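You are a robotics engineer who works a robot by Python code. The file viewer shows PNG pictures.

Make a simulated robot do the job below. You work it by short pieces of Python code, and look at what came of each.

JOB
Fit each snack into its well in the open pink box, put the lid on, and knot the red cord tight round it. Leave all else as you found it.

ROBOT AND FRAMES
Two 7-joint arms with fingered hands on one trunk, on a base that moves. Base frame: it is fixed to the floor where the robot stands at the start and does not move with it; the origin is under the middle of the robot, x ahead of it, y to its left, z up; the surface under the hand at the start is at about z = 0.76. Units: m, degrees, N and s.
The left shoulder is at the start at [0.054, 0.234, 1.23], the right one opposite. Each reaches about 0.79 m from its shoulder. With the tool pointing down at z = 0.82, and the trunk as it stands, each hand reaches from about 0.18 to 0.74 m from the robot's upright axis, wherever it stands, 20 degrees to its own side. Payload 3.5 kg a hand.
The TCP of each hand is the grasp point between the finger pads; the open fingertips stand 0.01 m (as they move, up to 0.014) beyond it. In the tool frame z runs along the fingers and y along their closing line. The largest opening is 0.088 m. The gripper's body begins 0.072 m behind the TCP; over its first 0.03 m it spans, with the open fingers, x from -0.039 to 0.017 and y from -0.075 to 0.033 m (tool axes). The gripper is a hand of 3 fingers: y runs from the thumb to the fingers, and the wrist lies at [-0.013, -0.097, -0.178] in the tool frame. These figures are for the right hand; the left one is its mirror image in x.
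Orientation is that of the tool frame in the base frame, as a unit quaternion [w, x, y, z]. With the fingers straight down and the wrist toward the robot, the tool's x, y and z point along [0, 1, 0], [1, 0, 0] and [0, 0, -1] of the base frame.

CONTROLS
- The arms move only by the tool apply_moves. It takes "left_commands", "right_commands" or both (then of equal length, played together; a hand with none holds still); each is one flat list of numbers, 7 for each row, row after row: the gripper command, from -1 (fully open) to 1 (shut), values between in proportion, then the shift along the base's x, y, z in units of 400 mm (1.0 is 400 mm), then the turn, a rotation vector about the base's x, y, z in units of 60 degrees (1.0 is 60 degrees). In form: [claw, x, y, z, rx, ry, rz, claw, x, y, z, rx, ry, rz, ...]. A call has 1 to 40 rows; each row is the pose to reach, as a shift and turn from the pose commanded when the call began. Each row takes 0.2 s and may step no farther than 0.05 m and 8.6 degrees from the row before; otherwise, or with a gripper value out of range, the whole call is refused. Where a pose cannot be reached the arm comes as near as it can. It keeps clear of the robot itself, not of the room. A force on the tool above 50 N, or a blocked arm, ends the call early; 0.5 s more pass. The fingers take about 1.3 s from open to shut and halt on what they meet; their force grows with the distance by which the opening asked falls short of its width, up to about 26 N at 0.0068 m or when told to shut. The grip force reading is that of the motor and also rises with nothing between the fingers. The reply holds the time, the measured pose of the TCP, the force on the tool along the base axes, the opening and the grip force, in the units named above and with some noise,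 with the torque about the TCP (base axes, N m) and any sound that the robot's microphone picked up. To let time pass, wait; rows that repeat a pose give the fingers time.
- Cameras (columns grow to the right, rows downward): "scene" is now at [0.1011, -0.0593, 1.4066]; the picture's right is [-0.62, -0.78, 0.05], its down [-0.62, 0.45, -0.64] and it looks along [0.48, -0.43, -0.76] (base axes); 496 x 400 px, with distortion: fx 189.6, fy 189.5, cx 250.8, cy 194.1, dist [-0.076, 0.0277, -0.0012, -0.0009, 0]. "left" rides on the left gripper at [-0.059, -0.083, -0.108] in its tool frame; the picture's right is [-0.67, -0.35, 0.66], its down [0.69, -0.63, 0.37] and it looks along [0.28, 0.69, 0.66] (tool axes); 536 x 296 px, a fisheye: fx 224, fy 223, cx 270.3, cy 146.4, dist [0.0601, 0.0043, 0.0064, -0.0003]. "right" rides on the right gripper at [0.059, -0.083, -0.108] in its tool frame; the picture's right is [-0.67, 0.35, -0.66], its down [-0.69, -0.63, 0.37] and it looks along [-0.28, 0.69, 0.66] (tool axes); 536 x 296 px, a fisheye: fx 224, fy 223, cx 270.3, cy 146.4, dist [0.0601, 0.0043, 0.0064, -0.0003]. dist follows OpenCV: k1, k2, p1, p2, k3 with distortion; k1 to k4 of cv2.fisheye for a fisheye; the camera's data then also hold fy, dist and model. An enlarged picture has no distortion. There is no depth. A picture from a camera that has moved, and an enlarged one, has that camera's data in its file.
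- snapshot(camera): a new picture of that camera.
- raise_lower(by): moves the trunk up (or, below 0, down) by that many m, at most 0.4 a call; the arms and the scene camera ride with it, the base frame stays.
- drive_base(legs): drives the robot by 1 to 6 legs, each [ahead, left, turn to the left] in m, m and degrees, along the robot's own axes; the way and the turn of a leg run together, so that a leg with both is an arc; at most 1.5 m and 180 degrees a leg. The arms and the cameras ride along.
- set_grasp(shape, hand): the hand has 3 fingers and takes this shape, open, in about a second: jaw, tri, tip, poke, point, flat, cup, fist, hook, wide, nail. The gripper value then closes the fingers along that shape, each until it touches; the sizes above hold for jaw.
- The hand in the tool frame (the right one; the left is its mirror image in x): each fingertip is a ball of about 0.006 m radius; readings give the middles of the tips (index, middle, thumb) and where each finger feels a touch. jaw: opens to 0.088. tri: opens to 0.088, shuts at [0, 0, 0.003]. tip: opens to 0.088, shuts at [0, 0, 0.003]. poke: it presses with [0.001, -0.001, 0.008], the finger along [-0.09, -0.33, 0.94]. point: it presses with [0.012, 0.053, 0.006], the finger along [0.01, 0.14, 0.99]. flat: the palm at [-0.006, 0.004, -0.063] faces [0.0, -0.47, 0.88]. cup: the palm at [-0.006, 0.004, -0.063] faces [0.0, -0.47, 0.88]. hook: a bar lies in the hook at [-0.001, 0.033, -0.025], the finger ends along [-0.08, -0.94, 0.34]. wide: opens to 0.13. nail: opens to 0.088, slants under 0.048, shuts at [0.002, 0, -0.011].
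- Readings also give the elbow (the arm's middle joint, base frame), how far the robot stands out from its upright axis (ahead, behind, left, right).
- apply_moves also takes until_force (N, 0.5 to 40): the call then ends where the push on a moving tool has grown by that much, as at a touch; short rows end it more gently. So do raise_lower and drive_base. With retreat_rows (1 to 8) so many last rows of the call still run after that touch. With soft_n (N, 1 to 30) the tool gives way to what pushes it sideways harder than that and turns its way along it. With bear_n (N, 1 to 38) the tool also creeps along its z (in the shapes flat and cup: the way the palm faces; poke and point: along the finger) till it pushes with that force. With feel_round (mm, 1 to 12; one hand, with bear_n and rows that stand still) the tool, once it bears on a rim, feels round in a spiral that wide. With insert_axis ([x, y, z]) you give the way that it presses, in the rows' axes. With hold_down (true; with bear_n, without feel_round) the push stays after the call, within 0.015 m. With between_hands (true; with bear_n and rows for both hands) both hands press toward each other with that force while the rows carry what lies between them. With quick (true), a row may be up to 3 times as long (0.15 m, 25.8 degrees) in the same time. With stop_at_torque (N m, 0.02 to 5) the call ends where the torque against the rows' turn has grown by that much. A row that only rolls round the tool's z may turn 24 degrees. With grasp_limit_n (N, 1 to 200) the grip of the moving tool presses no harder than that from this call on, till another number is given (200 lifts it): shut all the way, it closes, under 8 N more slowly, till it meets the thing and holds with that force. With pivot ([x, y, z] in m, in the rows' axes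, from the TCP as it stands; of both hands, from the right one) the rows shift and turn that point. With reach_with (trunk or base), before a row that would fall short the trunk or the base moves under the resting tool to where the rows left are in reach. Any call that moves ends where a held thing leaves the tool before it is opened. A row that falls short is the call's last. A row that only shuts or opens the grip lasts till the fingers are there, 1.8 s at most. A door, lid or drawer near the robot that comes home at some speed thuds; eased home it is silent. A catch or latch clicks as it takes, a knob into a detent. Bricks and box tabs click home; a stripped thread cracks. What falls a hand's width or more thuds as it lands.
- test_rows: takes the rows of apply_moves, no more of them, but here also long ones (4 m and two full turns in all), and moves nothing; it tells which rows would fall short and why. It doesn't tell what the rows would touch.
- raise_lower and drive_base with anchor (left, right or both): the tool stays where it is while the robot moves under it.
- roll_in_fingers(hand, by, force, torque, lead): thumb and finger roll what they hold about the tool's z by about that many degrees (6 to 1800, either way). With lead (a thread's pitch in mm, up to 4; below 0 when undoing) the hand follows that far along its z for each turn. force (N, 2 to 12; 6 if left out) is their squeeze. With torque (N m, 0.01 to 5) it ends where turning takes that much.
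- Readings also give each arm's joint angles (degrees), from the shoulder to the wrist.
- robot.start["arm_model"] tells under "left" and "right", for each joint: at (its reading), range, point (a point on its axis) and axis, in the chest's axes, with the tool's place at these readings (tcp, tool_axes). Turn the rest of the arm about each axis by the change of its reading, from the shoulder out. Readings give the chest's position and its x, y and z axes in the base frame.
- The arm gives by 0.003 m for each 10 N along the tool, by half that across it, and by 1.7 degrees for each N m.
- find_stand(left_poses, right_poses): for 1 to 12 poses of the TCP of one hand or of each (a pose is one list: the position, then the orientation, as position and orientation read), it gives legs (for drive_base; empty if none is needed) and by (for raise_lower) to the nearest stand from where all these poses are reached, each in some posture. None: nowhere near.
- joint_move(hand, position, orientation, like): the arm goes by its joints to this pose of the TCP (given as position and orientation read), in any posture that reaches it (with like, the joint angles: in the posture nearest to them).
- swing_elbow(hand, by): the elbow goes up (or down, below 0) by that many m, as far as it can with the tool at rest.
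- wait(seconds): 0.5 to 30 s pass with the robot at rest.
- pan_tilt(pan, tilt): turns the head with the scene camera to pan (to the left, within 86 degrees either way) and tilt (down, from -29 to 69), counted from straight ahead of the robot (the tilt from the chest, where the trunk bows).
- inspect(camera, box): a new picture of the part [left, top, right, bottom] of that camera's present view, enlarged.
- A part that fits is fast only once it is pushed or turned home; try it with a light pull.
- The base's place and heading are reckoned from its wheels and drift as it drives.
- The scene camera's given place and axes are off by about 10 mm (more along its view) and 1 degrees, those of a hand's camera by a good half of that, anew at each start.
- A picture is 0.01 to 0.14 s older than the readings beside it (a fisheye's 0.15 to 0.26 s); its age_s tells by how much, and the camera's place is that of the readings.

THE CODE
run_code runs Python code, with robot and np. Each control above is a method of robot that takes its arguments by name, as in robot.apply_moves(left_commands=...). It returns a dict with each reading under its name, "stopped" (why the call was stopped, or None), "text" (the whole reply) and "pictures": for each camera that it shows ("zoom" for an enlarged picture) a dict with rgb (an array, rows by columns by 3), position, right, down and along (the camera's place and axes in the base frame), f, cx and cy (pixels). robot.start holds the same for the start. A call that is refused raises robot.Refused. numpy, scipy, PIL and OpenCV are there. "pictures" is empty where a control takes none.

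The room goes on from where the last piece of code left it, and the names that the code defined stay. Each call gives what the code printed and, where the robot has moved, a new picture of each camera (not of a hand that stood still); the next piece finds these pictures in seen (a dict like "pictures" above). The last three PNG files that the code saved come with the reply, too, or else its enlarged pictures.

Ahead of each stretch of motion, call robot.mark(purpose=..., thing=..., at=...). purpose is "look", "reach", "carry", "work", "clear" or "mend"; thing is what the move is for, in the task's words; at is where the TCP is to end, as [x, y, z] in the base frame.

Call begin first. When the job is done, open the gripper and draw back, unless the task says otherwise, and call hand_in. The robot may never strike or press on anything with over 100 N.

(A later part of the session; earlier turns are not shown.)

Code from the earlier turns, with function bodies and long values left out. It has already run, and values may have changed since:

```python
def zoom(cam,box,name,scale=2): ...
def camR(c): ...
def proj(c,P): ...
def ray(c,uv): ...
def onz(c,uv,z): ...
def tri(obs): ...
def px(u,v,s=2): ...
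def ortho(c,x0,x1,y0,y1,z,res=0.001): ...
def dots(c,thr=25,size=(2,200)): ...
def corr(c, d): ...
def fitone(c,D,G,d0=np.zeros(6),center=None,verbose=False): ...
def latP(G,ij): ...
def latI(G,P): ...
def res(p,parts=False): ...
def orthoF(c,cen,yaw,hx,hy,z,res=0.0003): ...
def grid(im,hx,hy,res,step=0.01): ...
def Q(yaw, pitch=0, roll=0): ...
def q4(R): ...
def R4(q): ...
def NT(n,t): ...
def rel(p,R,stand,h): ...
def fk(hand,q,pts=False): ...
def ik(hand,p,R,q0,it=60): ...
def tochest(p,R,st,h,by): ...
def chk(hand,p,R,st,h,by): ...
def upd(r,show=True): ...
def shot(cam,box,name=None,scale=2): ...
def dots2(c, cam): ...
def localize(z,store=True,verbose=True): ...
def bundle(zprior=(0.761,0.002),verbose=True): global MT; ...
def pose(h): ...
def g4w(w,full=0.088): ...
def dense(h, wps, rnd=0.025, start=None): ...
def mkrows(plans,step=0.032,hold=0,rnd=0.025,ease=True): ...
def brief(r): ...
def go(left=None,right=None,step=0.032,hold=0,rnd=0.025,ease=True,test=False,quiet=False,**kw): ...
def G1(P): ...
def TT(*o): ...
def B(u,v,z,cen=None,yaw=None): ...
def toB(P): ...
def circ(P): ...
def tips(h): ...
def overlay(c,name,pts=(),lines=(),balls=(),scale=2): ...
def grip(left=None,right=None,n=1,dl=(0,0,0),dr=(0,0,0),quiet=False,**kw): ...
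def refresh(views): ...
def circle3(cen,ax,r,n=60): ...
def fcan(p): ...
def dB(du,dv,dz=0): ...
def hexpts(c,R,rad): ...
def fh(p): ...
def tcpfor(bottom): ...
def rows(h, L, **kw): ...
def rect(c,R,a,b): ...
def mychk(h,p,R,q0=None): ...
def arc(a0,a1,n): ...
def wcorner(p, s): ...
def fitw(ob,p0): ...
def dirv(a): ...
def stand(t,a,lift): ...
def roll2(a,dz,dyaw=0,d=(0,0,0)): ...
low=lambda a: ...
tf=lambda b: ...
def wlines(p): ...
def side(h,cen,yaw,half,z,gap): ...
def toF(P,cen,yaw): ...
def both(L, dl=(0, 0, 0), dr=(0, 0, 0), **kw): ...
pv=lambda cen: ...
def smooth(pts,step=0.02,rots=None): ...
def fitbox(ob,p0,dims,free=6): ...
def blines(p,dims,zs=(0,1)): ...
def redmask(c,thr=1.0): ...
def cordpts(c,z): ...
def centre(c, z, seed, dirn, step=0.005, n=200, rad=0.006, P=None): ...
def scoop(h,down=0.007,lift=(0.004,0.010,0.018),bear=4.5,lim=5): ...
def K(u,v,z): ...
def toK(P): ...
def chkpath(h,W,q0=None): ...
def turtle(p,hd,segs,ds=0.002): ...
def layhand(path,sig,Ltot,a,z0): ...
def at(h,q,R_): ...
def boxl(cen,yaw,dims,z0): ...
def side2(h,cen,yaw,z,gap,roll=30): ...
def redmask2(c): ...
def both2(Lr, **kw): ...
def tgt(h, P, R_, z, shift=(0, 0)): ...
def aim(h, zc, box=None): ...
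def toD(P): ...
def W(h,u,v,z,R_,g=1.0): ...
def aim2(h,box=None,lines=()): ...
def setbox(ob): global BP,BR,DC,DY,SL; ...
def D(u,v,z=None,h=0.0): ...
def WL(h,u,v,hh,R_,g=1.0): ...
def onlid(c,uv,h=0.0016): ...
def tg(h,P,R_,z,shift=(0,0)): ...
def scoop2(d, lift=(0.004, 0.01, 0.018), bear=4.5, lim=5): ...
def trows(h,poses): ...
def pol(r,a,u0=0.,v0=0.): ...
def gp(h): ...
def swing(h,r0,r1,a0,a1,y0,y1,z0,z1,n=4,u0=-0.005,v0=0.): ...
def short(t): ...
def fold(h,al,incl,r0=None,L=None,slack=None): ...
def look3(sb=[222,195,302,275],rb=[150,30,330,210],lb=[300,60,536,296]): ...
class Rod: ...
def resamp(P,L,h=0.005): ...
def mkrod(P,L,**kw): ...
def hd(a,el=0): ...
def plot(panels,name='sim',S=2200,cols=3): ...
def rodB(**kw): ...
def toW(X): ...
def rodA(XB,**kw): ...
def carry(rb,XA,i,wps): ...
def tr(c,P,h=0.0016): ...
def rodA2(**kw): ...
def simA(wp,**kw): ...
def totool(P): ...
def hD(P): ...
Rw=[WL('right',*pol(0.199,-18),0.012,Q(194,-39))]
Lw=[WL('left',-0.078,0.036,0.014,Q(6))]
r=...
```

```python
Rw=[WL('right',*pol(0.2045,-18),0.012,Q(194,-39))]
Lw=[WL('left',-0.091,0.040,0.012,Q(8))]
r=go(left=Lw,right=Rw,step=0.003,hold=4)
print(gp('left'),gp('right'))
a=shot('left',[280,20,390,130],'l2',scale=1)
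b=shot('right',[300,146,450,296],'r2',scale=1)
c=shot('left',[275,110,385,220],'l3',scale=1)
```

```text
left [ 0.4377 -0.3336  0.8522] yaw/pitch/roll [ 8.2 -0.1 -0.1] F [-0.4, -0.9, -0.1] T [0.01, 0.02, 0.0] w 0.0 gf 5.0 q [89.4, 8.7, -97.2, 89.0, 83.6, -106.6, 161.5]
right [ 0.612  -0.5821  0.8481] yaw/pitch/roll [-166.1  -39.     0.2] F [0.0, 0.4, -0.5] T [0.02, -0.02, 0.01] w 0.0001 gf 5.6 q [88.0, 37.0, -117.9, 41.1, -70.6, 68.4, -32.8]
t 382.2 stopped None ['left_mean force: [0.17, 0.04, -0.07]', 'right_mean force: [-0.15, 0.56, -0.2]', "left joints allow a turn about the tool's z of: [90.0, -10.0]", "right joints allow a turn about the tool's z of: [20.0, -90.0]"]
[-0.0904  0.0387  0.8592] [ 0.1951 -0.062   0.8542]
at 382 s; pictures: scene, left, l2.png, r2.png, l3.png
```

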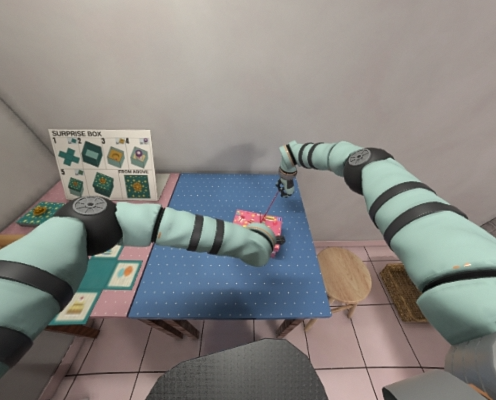

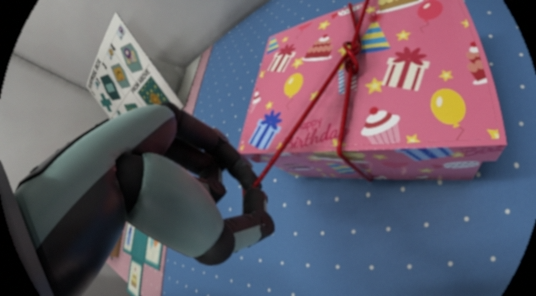

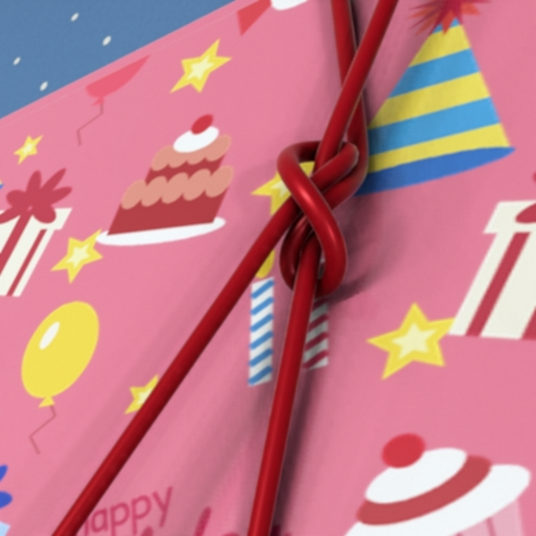

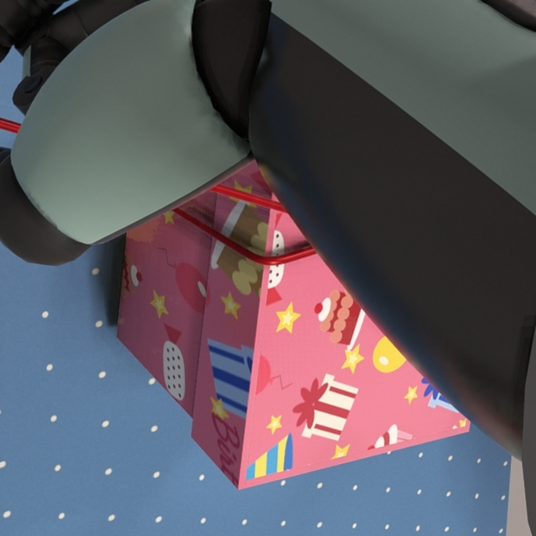

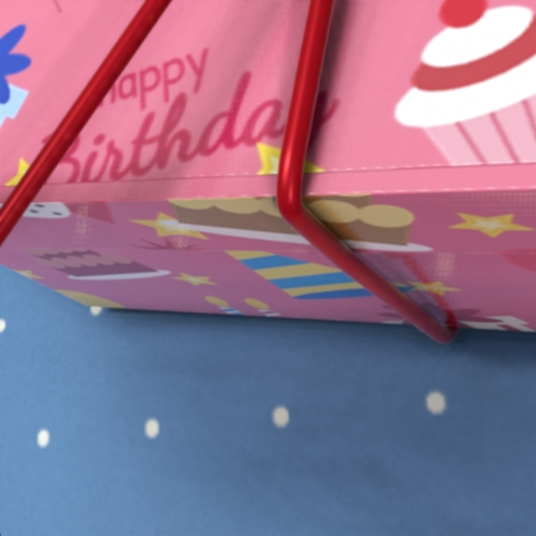

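```python
Rw=[WL('right',*pol(0.207,-18),0.012,Q(194,-39))]
Lw=[WL('left',-0.103,0.043,0.011,Q(8))]
r=go(left=Lw,right=Rw,step=0.0025,hold=4)
print(gp('left'),gp('right'))
a=shot('left',[300,0,400,100],'l2',scale=1)
b=shot('right',[340,190,420,270],'r2',scale=1)
c=shot('left',[285,95,395,205],'l3',scale=1)
```

```text
left [ 0.4302 -0.3234  0.8481] yaw/pitch/roll [ 7.9  0.2 -0.2] F [0.0, -0.7, -0.5] T [-0.02, -0.01, 0.01] w 0.0 gf 5.0 q [89.2, 10.0, -98.3, 92.6, 83.2, -107.4, 164.2]
right [ 0.6117 -0.583   0.8477] yaw/pitch/roll [-165.6  -39.     0. ] F [-0.5, 1.4, 0.4] T [-0.03, -0.03, -0.01] w 0.0001 gf 5.3 q [87.6, 36.7, -117.7, 39.8, -70.4, 69.1, -34.5]
t 384.5 stopped None ['left_mean force: [0.86, -1.06, 0.13]', 'right_mean force: [-1.39, 1.39, 0.18]', "left joints allow a turn about the tool's z of: [200.0, -10.0]", "right joints allow a turn about the tool's z of: [20.0, -90.0]"]
[-0.1025  0.0425  0.8551] [ 0.1955 -0.0629  0.8538]
at 385 s; pictures: scene, left, l2.png, r2.png, l3.png
```

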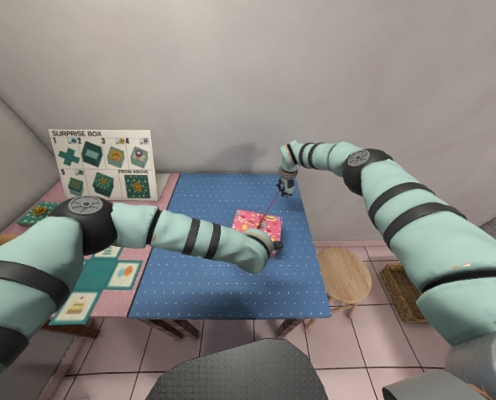

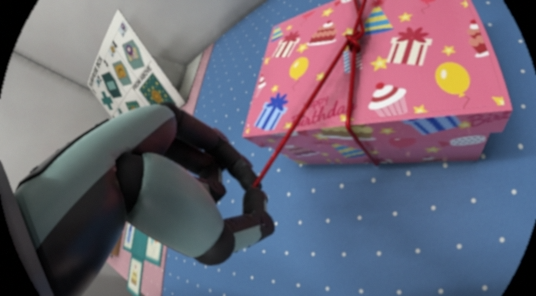

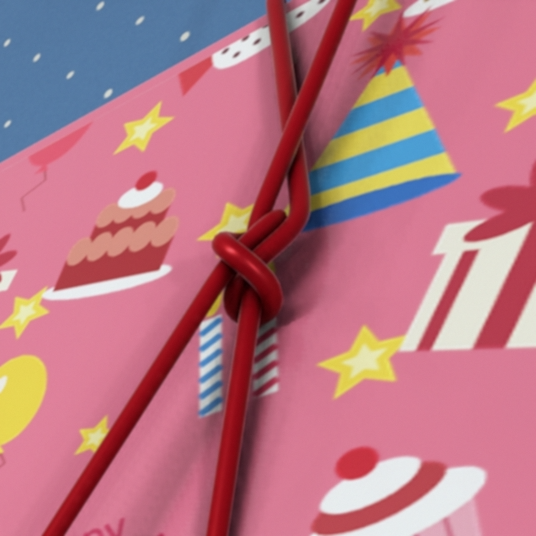

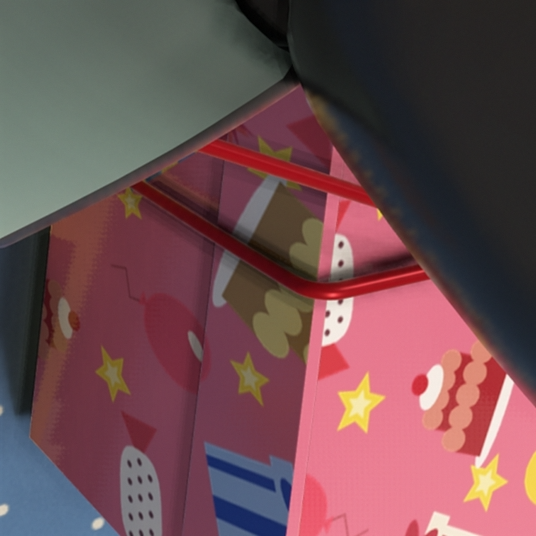

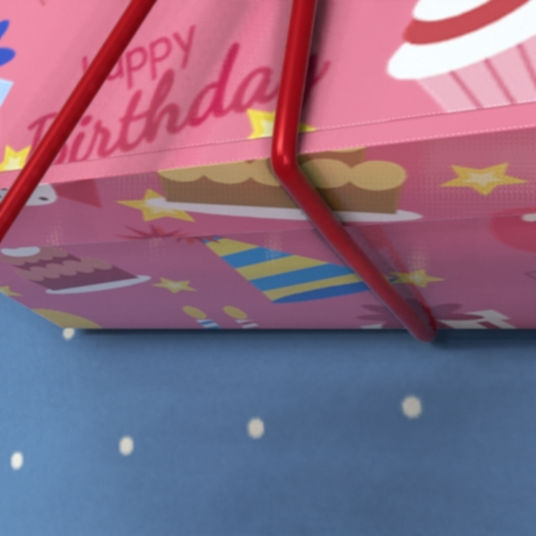

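```python
a=shot('right',[250,155,320,225],'r2',scale=1)
b=shot('left',[220,150,290,220],'l2',scale=1)
c=shot('scene',[228,175,303,265],'s3',scale=2)
```

```text
at 385 s; pictures: r2.png, l2.png, s3.png
```

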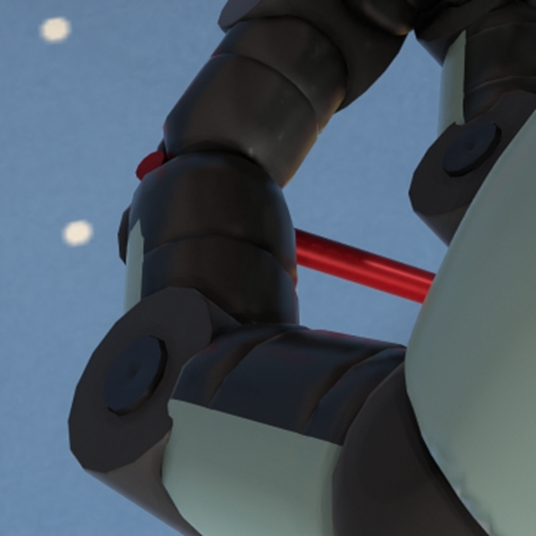

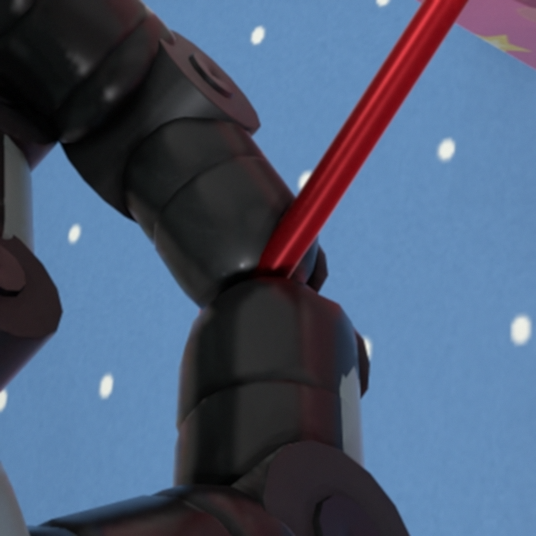

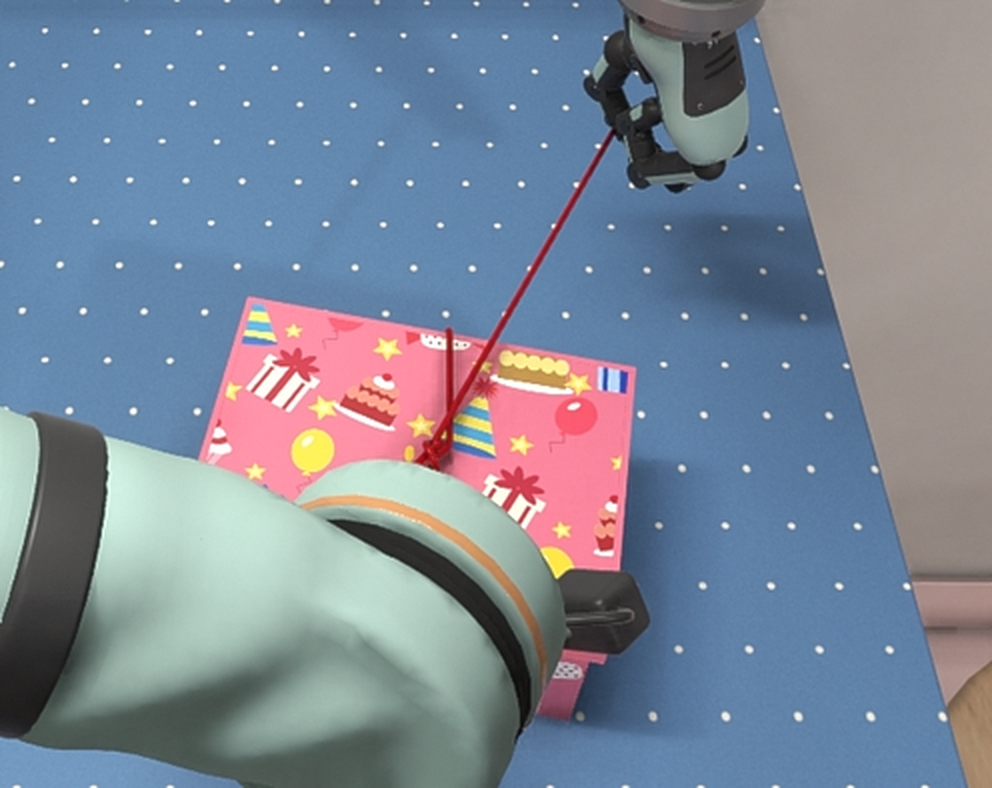

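```python
Rw=[WL('right',*pol(0.208,-18),0.012,Q(194,-39))]
Lw=[WL('left',-0.1075,0.0448,0.011,Q(8))]
r=go(left=Lw,right=Rw,step=0.0013,hold=4,until_force=3)
print(gp('left'),gp('right'))
a=shot('left',[320,0,400,80],'l2',scale=1)
b=shot('right',[250,155,320,225],'r2',scale=1)
c=shot('left',[285,95,395,205],'l3',scale=1)
```

```text
left [ 0.426  -0.3178  0.8509] yaw/pitch/roll [ 7.9  0.2 -0.2] F [1.2, -1.5, 0.7] T [0.02, 0.06, 0.01] w 0.0 gf 5.0 q [89.5, 10.6, -98.5, 94.2, 83.7, -108.1, 165.4]
right [ 0.6122 -0.5853  0.8486] yaw/pitch/roll [-166.1  -38.9   -0.1] F [-2.0, 2.5, -0.8] T [-0.04, 0.0, -0.03] w 0.0001 gf 4.7 q [87.2, 36.2, -117.5, 38.2, -70.2, 69.8, -35.2]
t 386.7 stopped None ['left_mean force: [1.05, -1.59, -0.41]', 'right_mean force: [-1.85, 2.34, 0.06]', "left joints allow a turn about the tool's z of: [200.0, 0.0]", "right joints allow a turn about the tool's z of: [10.0, -90.0]"]
[-0.1092  0.0446  0.8579] [ 0.1972 -0.0645  0.8547]
at 387 s; pictures: scene, left, l2.png, r2.png, l3.png
```

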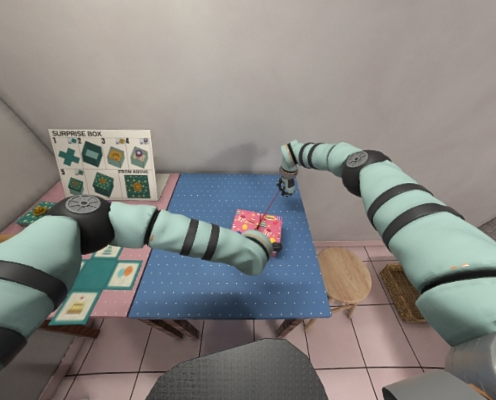

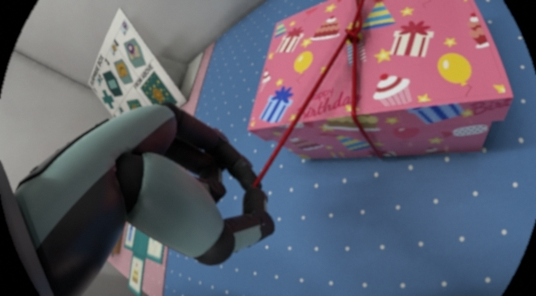

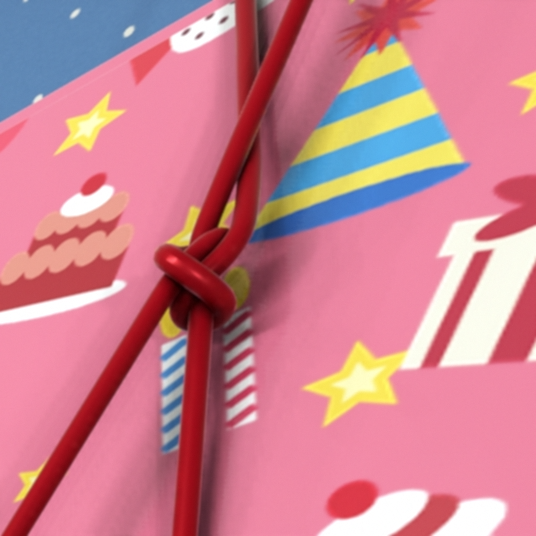

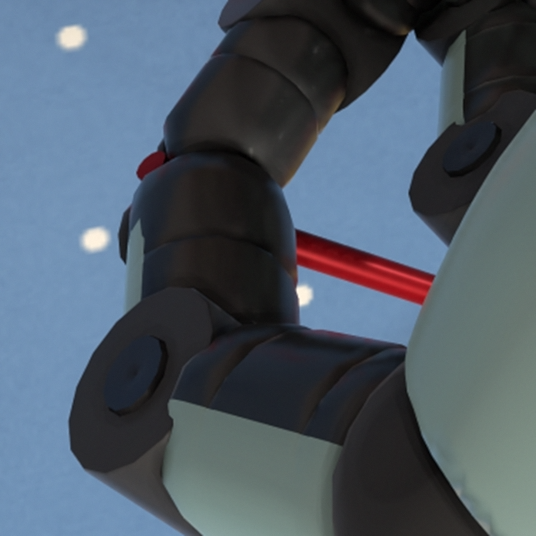

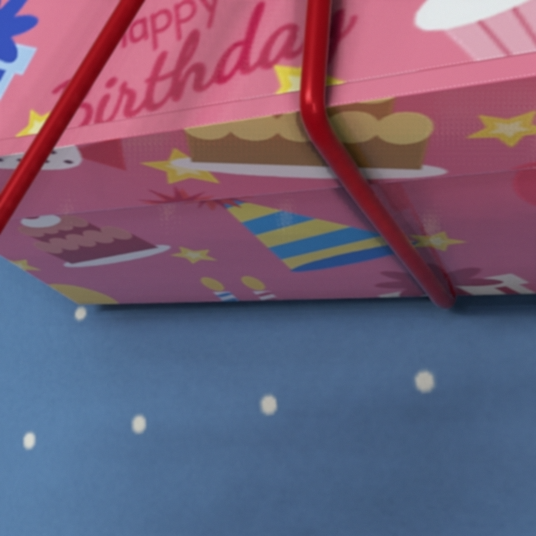

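```python
cs=shot('scene',[238,205,288,255],'s3',scale=2)
cl=shot('left',[320,0,400,80],'l2',scale=1)
print(type(cs), cs.keys() if hasattr(cs,'keys') else None)
print('K from left', onlid(cl,(197,277),h=0.005))
print(gp('left'),gp('right'))
```

```text
<class 'dict'> dict_keys(['position', 'right', 'down', 'along', 'f', 'cx', 'cy', 'age_s', 'rgb', 'cam'])
K from left [[ 0.0071 -0.001   0.8493]]
[-0.1092  0.0446  0.8579] [ 0.1972 -0.0645  0.8547]
at 387 s; pictures: s3.png, l2.png
```

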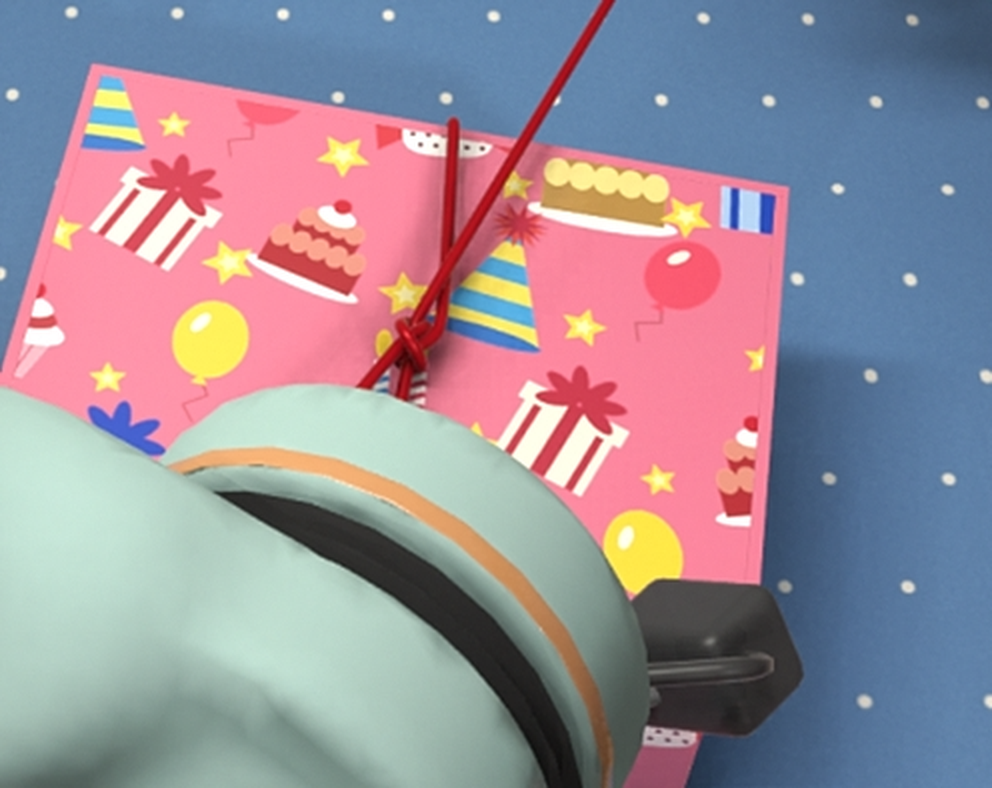

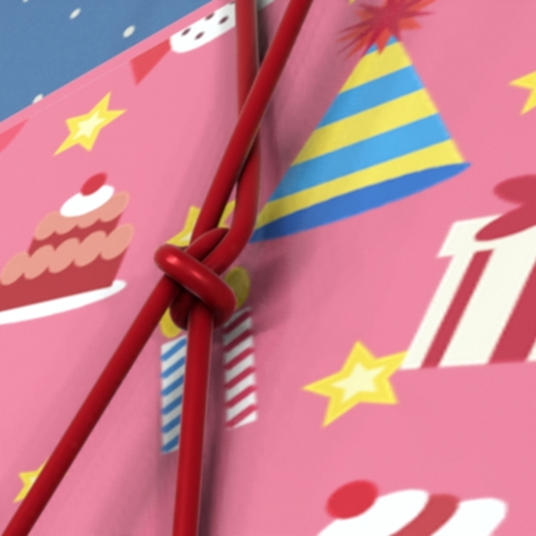

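```python
K=np.array([0.007,-0.001])
def arc(a0,a1,r0,r1,y0,y1,p0,p1,h0,h1,hand,n):
    out=[]
    for s in np.linspace(0,1,n+1)[1:]:
        a=a0+(a1-a0)*s; r_=r0+(r1-r0)*s
        out.append(WL(hand,*pol(r_,a,K[0],K[1]),h0+(h1-h0)*s,Q(y0+(y1-y0)*s,p0+(p1-p0)*s)))
    return out
Rw=arc(-18.5,-58,0.2004,0.1975,194,173,-39,-30,0.012,0.012,'right',7)
Lw=arc(158.6,121,0.1245,0.123,8,-10,0,0,0.011,0.011,'left',7)
r=go(left=Lw,right=Rw,step=0.014,rnd=0.004,test=True)
if 'every row' in str(r):
    robot.mark(purpose='work',thing='red cord',at=[float(x) for x in D(*pol(0.1975,-58,*K),h=0.012)])
    r=go(left=Lw,right=Rw,step=0.014,rnd=0.004,hold=3)
    print(gp('left'),gp('right'))
    a=shot('left',[310,20,430,140],'l2',scale=1)
    b=shot('right',[250,155,320,225],'r2',scale=1)
    c=shot('right',[320,196,420,296],'r3',scale=1)
```

```text
13 rows: every row is in reach
left fingertips at the last pose, as now bent (base frame): [[0.509, -0.304, 0.86], [0.505, -0.293, 0.898], [0.499, -0.301, 0.861]]
right fingertips at the last pose, as now bent (base frame): [[0.473, -0.625, 0.851], [0.462, -0.612, 0.888], [0.482, -0.624, 0.857]]
left [ 0.5067 -0.3009  0.8511] yaw/pitch/roll [-9.8 -0.   0.2] F [-0.4, 0.0, 0.0] T [-0.01, 0.01, -0.01] w 0.0 gf 5.0 q [86.1, 22.3, -96.5, 92.2, 66.1, -85.4, 130.8]
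right [ 0.4815 -0.6224  0.8447] yaw/pitch/roll [172.8 -30.   -0.3] F [-0.7, 0.6, 0.1] T [-0.01, -0.01, 0.0] w 0.0001 gf 5.1 q [94.8, 56.7, -125.8, 76.4, -75.3, 62.0, 0.2]
t 390.0 stopped None ['left_mean force: [0.49, 0.25, -0.34]', 'right_mean force: [0.4, 0.11, 0.12]', "left joints allow a turn about the tool's z of: [60.0, -60.0]", "right joints allow a turn about the tool's z of: [260.0, -100.0]"]
[-0.0544  0.1055  0.8581] [ 0.1127 -0.1703  0.8513]
at 390 s; pictures: scene, right, left, l2.png, r2.png, r3.png
```

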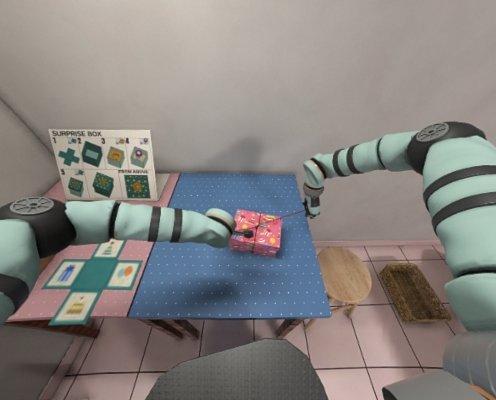

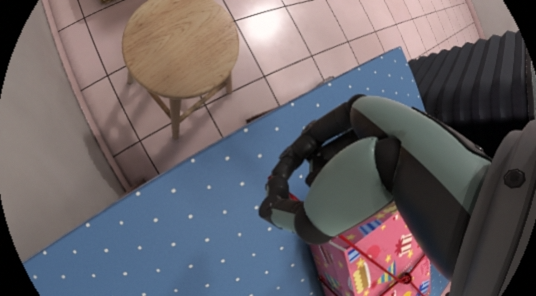

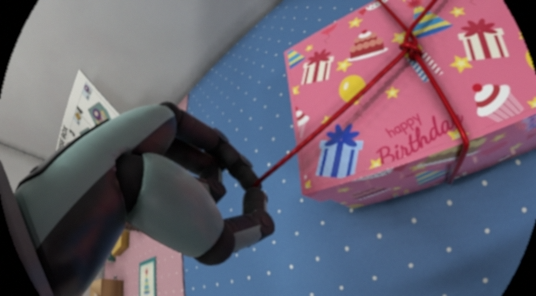

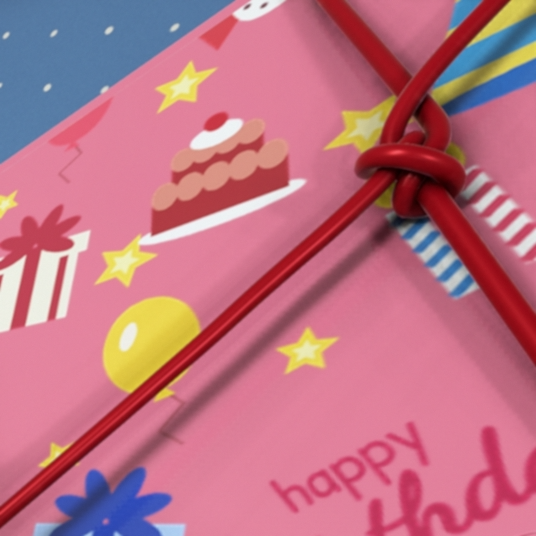

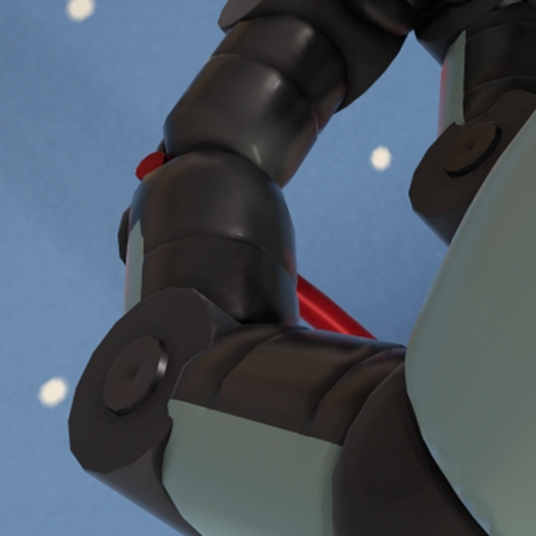

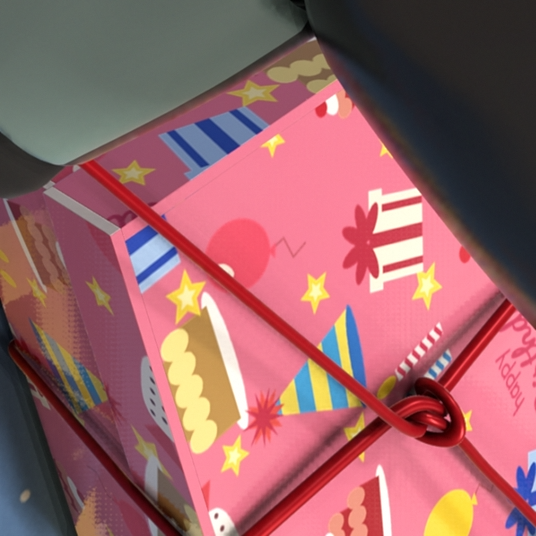

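```python
Rw=arc(-58,-92,0.1975,0.1975,173,142,-30,-20,0.012,0.011,'right',6)
Lw=arc(121,88,0.123,0.1275,-10,-40,0,0,0.011,0.011,'left',6)
r=go(left=Lw,right=Rw,step=0.014,rnd=0.004,test=True)
if 'every row' in str(r):
    robot.mark(purpose='work',thing='red cord',at=[float(x) for x in D(*pol(0.1975,-92,*K),h=0.011)])
    r=go(left=Lw,right=Rw,step=0.014,rnd=0.004,hold=3)
    print(gp('left'),gp('right'))
    a=shot('left',[370,10,490,130],'l2',scale=1)
    c=shot('right',[330,196,430,296],'r3',scale=1)
    cs=shot('scene',[238,208,288,258],'s3',scale=2)
```

```text
14 rows: every row is in reach
left fingertips at the last pose, as now bent (base frame): [[0.573, -0.328, 0.862], [0.575, -0.317, 0.9], [0.565, -0.32, 0.863]]
right fingertips at the last pose, as now bent (base frame): [[0.366, -0.578, 0.85], [0.368, -0.565, 0.888], [0.375, -0.582, 0.853]]
left [ 0.5718 -0.3236  0.8523] yaw/pitch/roll [-39.9  -0.3  -0. ] F [-0.8, -0.6, 0.2] T [0.01, -0.04, 0.0] w 0.0 gf 4.9 q [86.8, 24.3, -97.1, 75.6, 65.2, -47.3, 76.9]
right [ 0.3736 -0.5789  0.8415] yaw/pitch/roll [142.5 -19.7   0.4] F [1.6, 0.7, -0.6] T [-0.02, -0.02, 0.0] w 0.0001 gf 4.8 q [95.9, 66.5, -126.3, 97.8, -75.0, 59.6, 37.1]
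t 393.5 stopped None ['left_mean force: [-0.69, -1.01, -0.13]', 'right_mean force: [1.05, 0.9, 0.29]', "left joints allow a turn about the tool's z of: [10.0, -90.0]", "right joints allow a turn about the tool's z of: [280.0, -140.0]"]
[0.0105 0.1257 0.8593] [-0.0004 -0.1973  0.8484]
at 394 s; pictures: scene, right, left, l2.png, r3.png, s3.png
```

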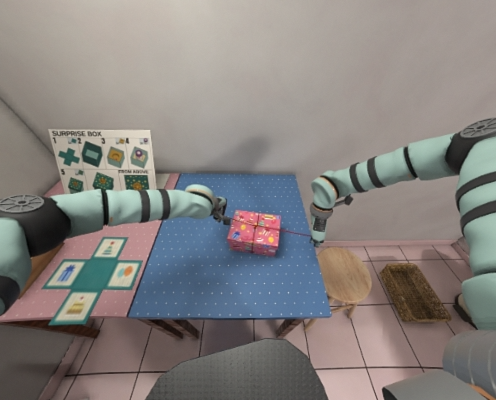

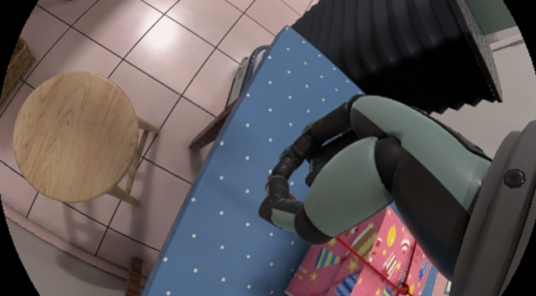

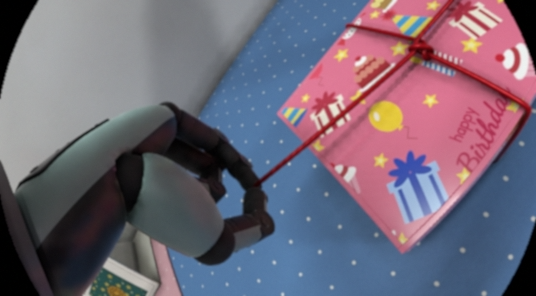

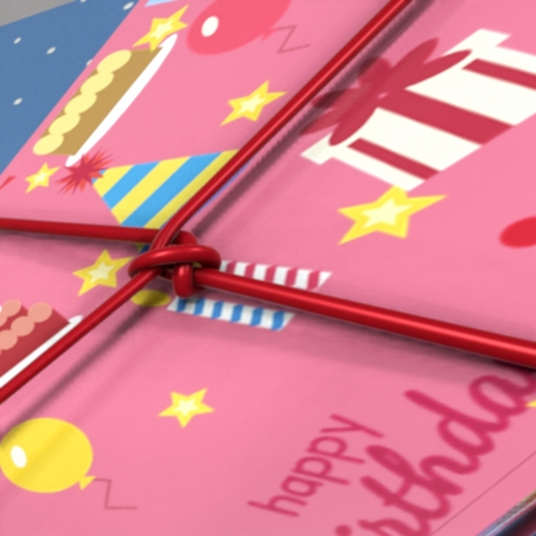

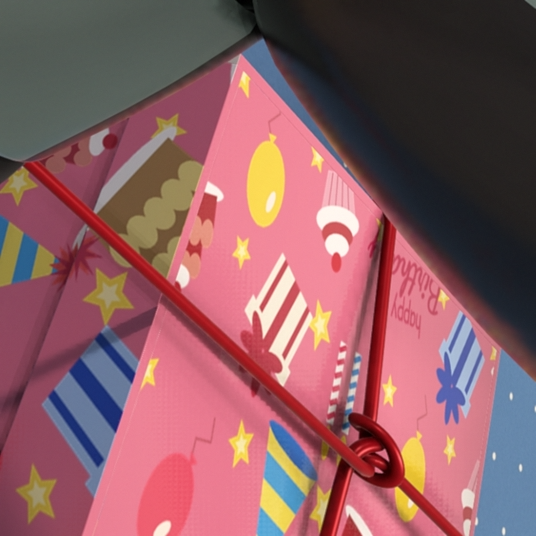

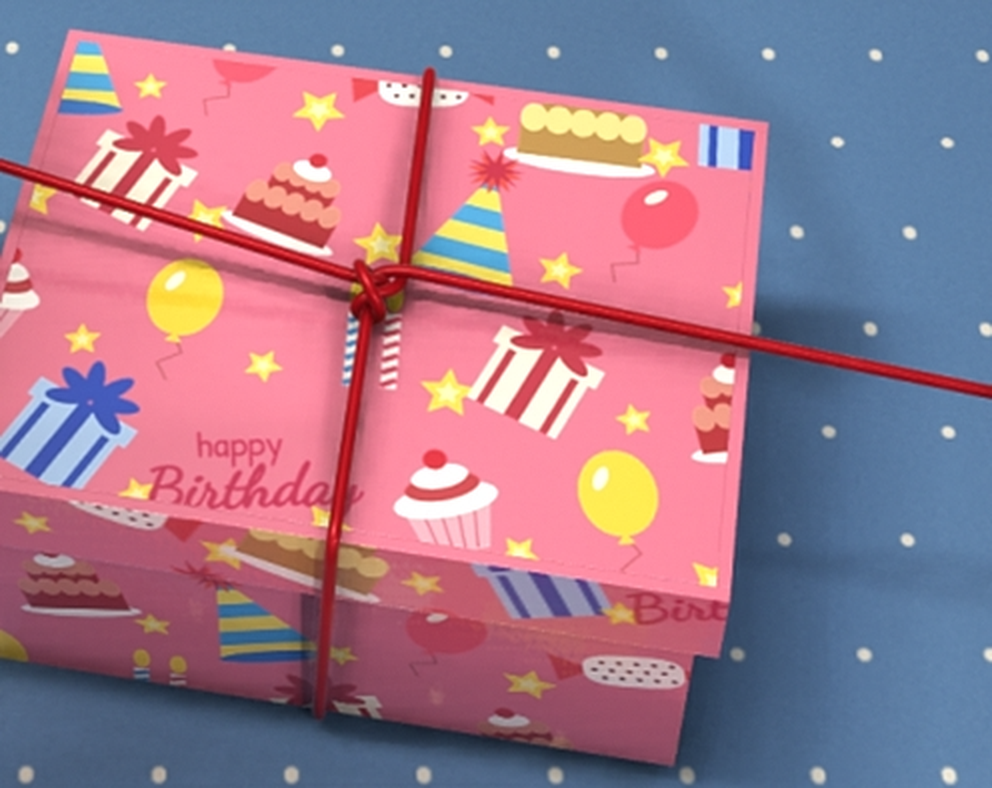

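```python
robot.mark(purpose='work',thing='red cord',at=[float(x) for x in D(*pol(0.202,-92,*K),h=0.010)])
Rw=[WL('right',*pol(0.202,-92,*K),0.010,Q(142,-20))]
Lw=[WL('left',*pol(0.1335,88,*K),0.010,Q(-40))]
r=go(left=Lw,right=Rw,step=0.0012,hold=4,until_force=3.5)
print(gp('left'),gp('right'))
a=shot('left',[390,15,460,85],'l2',scale=1)
b=shot('right',[250,155,320,225],'r2',scale=1)
cs=shot('scene',[238,208,288,258],'s3',scale=2)
```

```text
left [ 0.5751 -0.3202  0.8521] yaw/pitch/roll [-39.8  -0.    0.3] F [-1.5, -2.0, -0.8] T [0.03, -0.05, -0.01] w 0.0 gf 4.5 q [86.5, 24.9, -97.0, 75.7, 64.5, -47.0, 76.7]
right [ 0.3733 -0.5812  0.8424] yaw/pitch/roll [141.9 -20.2   0.2] F [2.5, 2.3, 0.2] T [0.0, 0.01, 0.02] w 0.0001 gf 4.7 q [95.9, 67.1, -126.3, 98.2, -75.3, 59.1, 37.6]
t 395.7 stopped stopped in row 8 (right hand): the force on the tool changed by as much as was asked; the commanded pose now lies on the row's line, as far along as the tool got ["left joints allow a turn about the tool's z of: [10.0, -90.0]", "right joints allow a turn about the tool's z of: [280.0, -130.0]", "stopped in row 8 (right hand): the force on the tool changed by as much as was asked; the commanded pose now lies on the row's line, as far along as the tool got"]
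[0.0111 0.1304 0.8591] [ 0.0007 -0.1993  0.8493]
at 396 s; pictures: scene, left, l2.png, r2.png, s3.png
```

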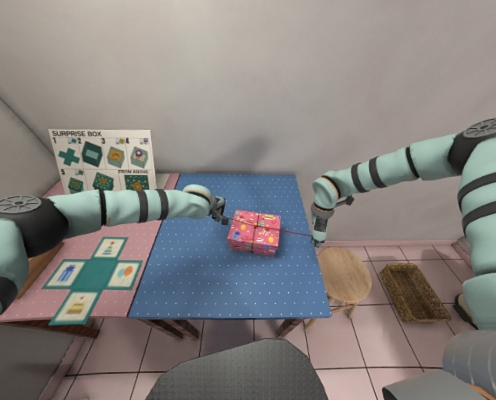

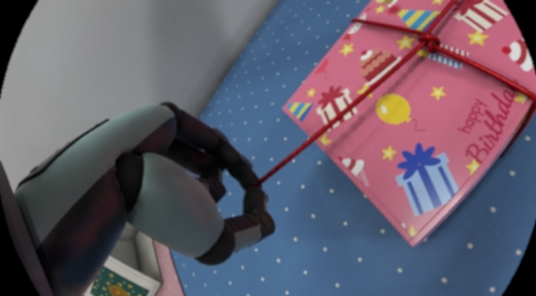

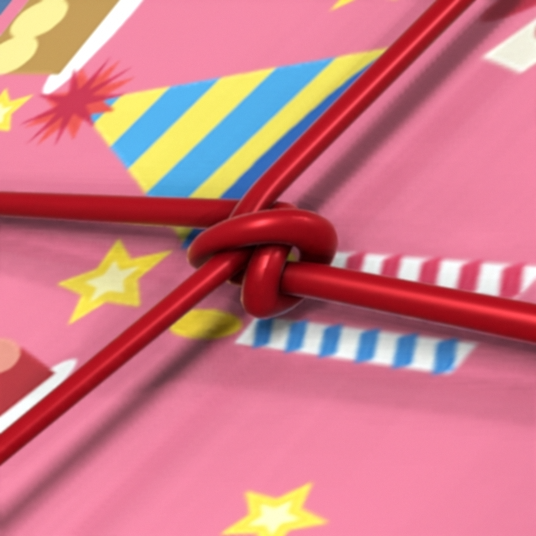

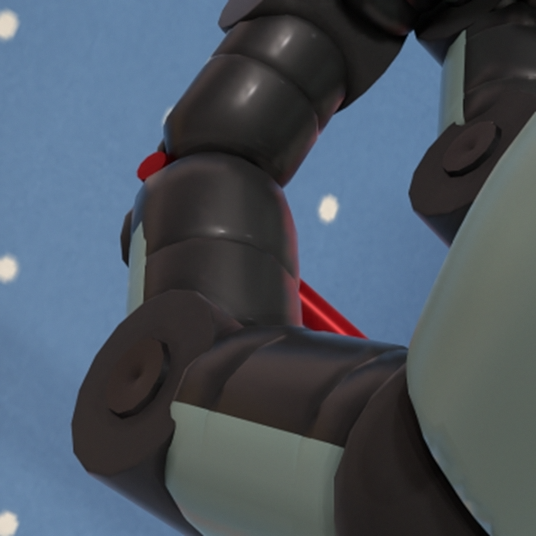

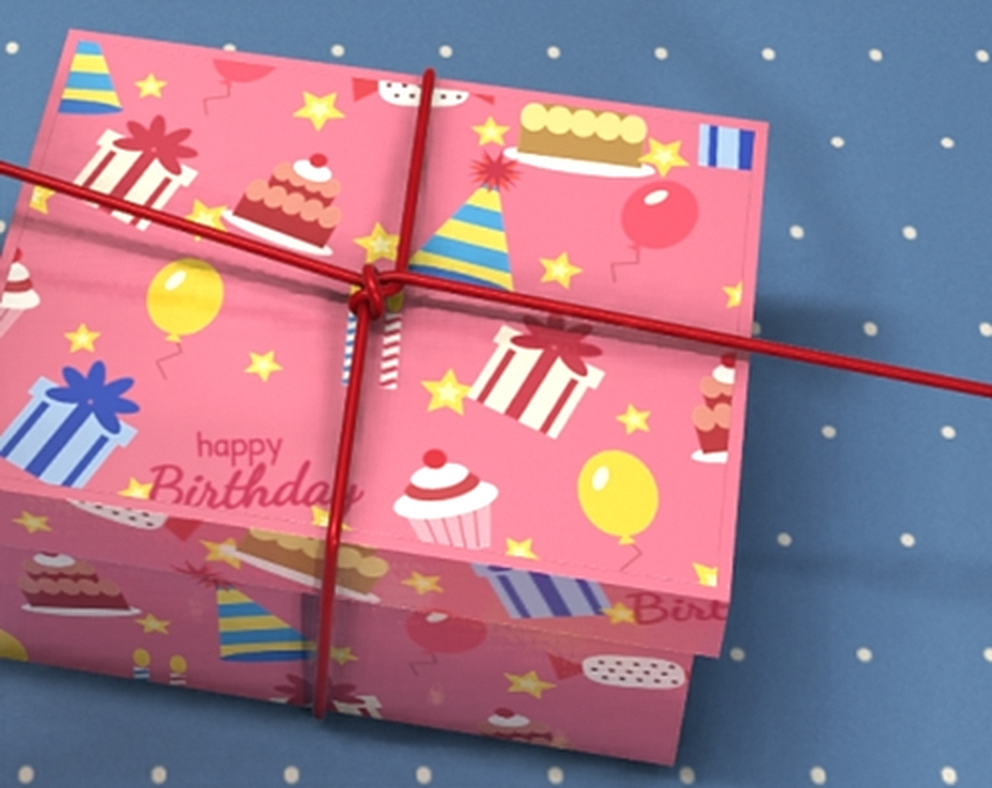

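```python
Rw=[WL('right',*pol(0.2035,-92,*K),0.010,Q(142,-20))]
Lw=[WL('left',*pol(0.1375,88,*K),0.010,Q(-40))]
r=go(left=Lw,right=Rw,step=0.0012,hold=4,until_force=4.5,grasp_limit_n=10)
print(gp('left'),gp('right'))
a=shot('left',[398,8,468,78],'l2',scale=1)
b=shot('right',[250,155,320,225],'r2',scale=1)
cs=shot('scene',[238,208,288,258],'s3',scale=2)
```

```text
left [ 0.578  -0.3172  0.8507] yaw/pitch/roll [-40.5   0.   -0.3] F [-1.0, -2.9, -0.1] T [0.04, -0.02, 0.05] w 0.0 gf 10.2 q [86.2, 25.3, -96.9, 75.4, 64.8, -45.8, 75.2]
right [ 0.3715 -0.5835  0.841 ] yaw/pitch/roll [141.9 -19.9  -0.2] F [1.9, 2.4, 0.4] T [-0.02, 0.02, -0.01] w 0.0001 gf 9.5 q [95.5, 67.5, -126.2, 98.4, -75.2, 58.8, 37.1]
t 397.5 stopped stopped in row 6 (left hand): the force on the tool changed by as much as was asked; the commanded pose now lies on the row's line, as far along as the tool got ["left joints allow a turn about the tool's z of: [10.0, -90.0]", "right joints allow a turn about the tool's z of: [280.0, -130.0]", "stopped in row 6 (left hand): the force on the tool changed by as much as was asked; the commanded pose now lies on the row's line, as far along as the tool got"]
[0.0117 0.1346 0.8577] [ 0.0006 -0.2023  0.8479]
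at 397 s; pictures: scene, l2.png, r2.png, s3.png
```

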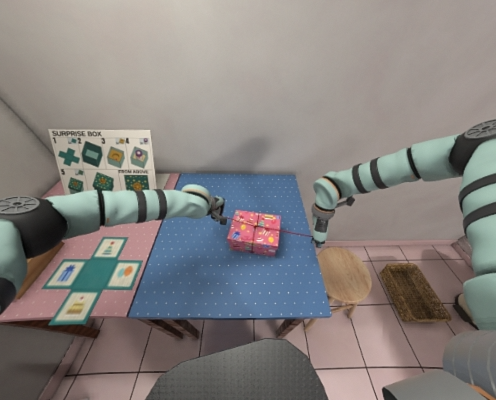

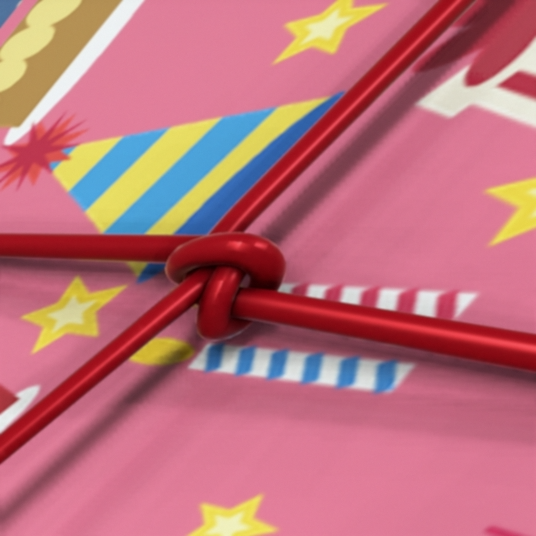

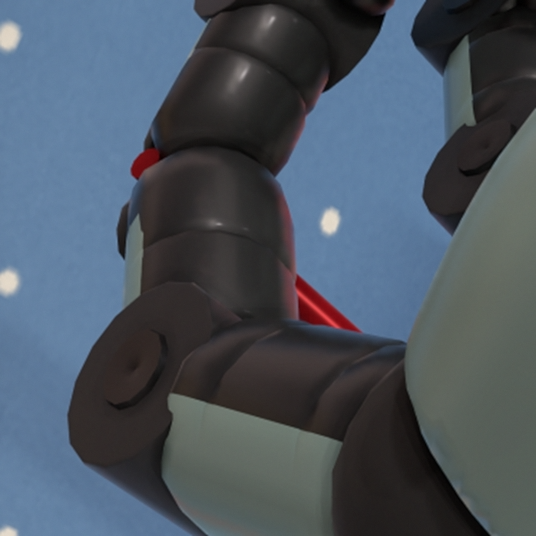

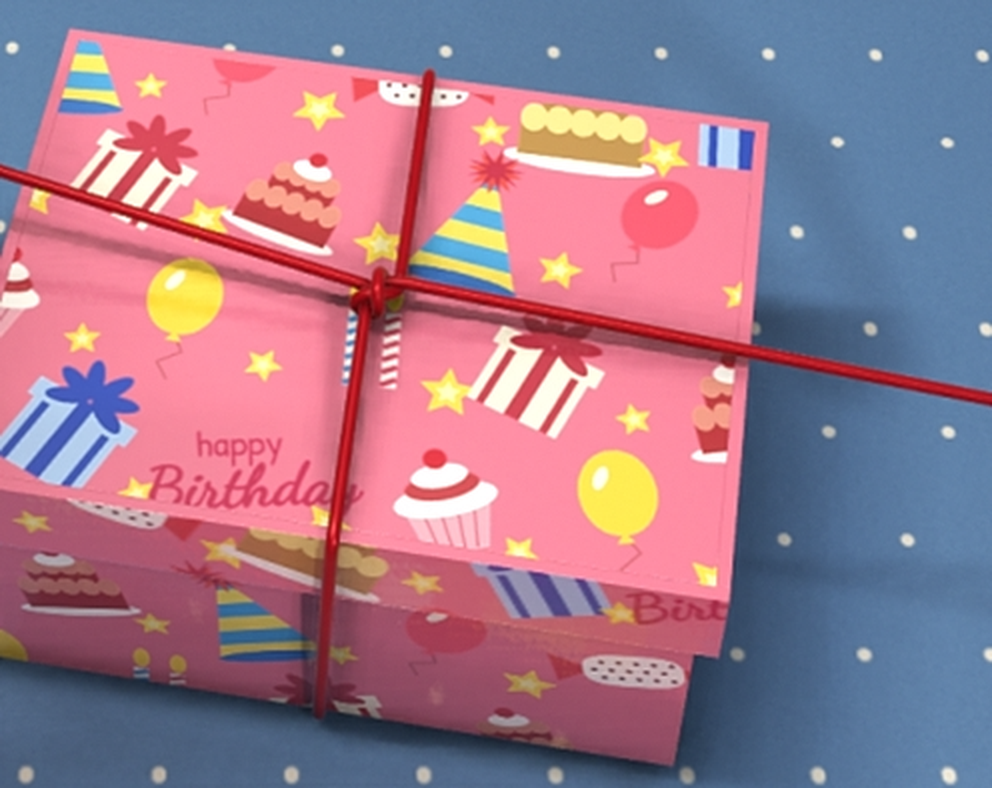

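```python
Rw=[WL('right',*pol(0.2050,-92,*K),0.009,Q(142,-20))]
Lw=[WL('left',*pol(0.1395,88,*K),0.009,Q(-40))]
r=go(left=Lw,right=Rw,step=0.0012,hold=4)
print(gp('left'),gp('right'))
a=shot('left',[398,8,468,78],'l2',scale=1)
b=shot('right',[250,155,320,225],'r2',scale=1)
c=shot('right',[365,236,425,296],'r3',scale=1)
```

```text
left [ 0.5788 -0.3165  0.8508] yaw/pitch/roll [-39.9   0.   -0.3] F [-5.2, -6.1, -1.3] T [0.1, -0.08, 0.03] w 0.0 gf 10.1 q [86.2, 25.4, -96.9, 75.4, 64.9, -46.1, 75.6]
right [ 0.3689 -0.5836  0.8411] yaw/pitch/roll [141.8 -20.   -0.3] F [5.4, 7.3, -0.1] T [-0.02, -0.01, -0.01] w 0.0001 gf 10.0 q [95.5, 67.9, -126.3, 98.6, -75.4, 58.7, 36.9]
t 399.3 stopped None ['left_mean force: [-5.98, -6.31, -0.54]', 'right_mean force: [4.89, 6.69, 0.63]', "left joints allow a turn about the tool's z of: [10.0, -90.0]", "right joints allow a turn about the tool's z of: [280.0, -130.0]"]
[0.0119 0.1356 0.8578] [-0.0014 -0.2039  0.848 ]
at 399 s; pictures: scene, l2.png, r2.png, r3.png
```

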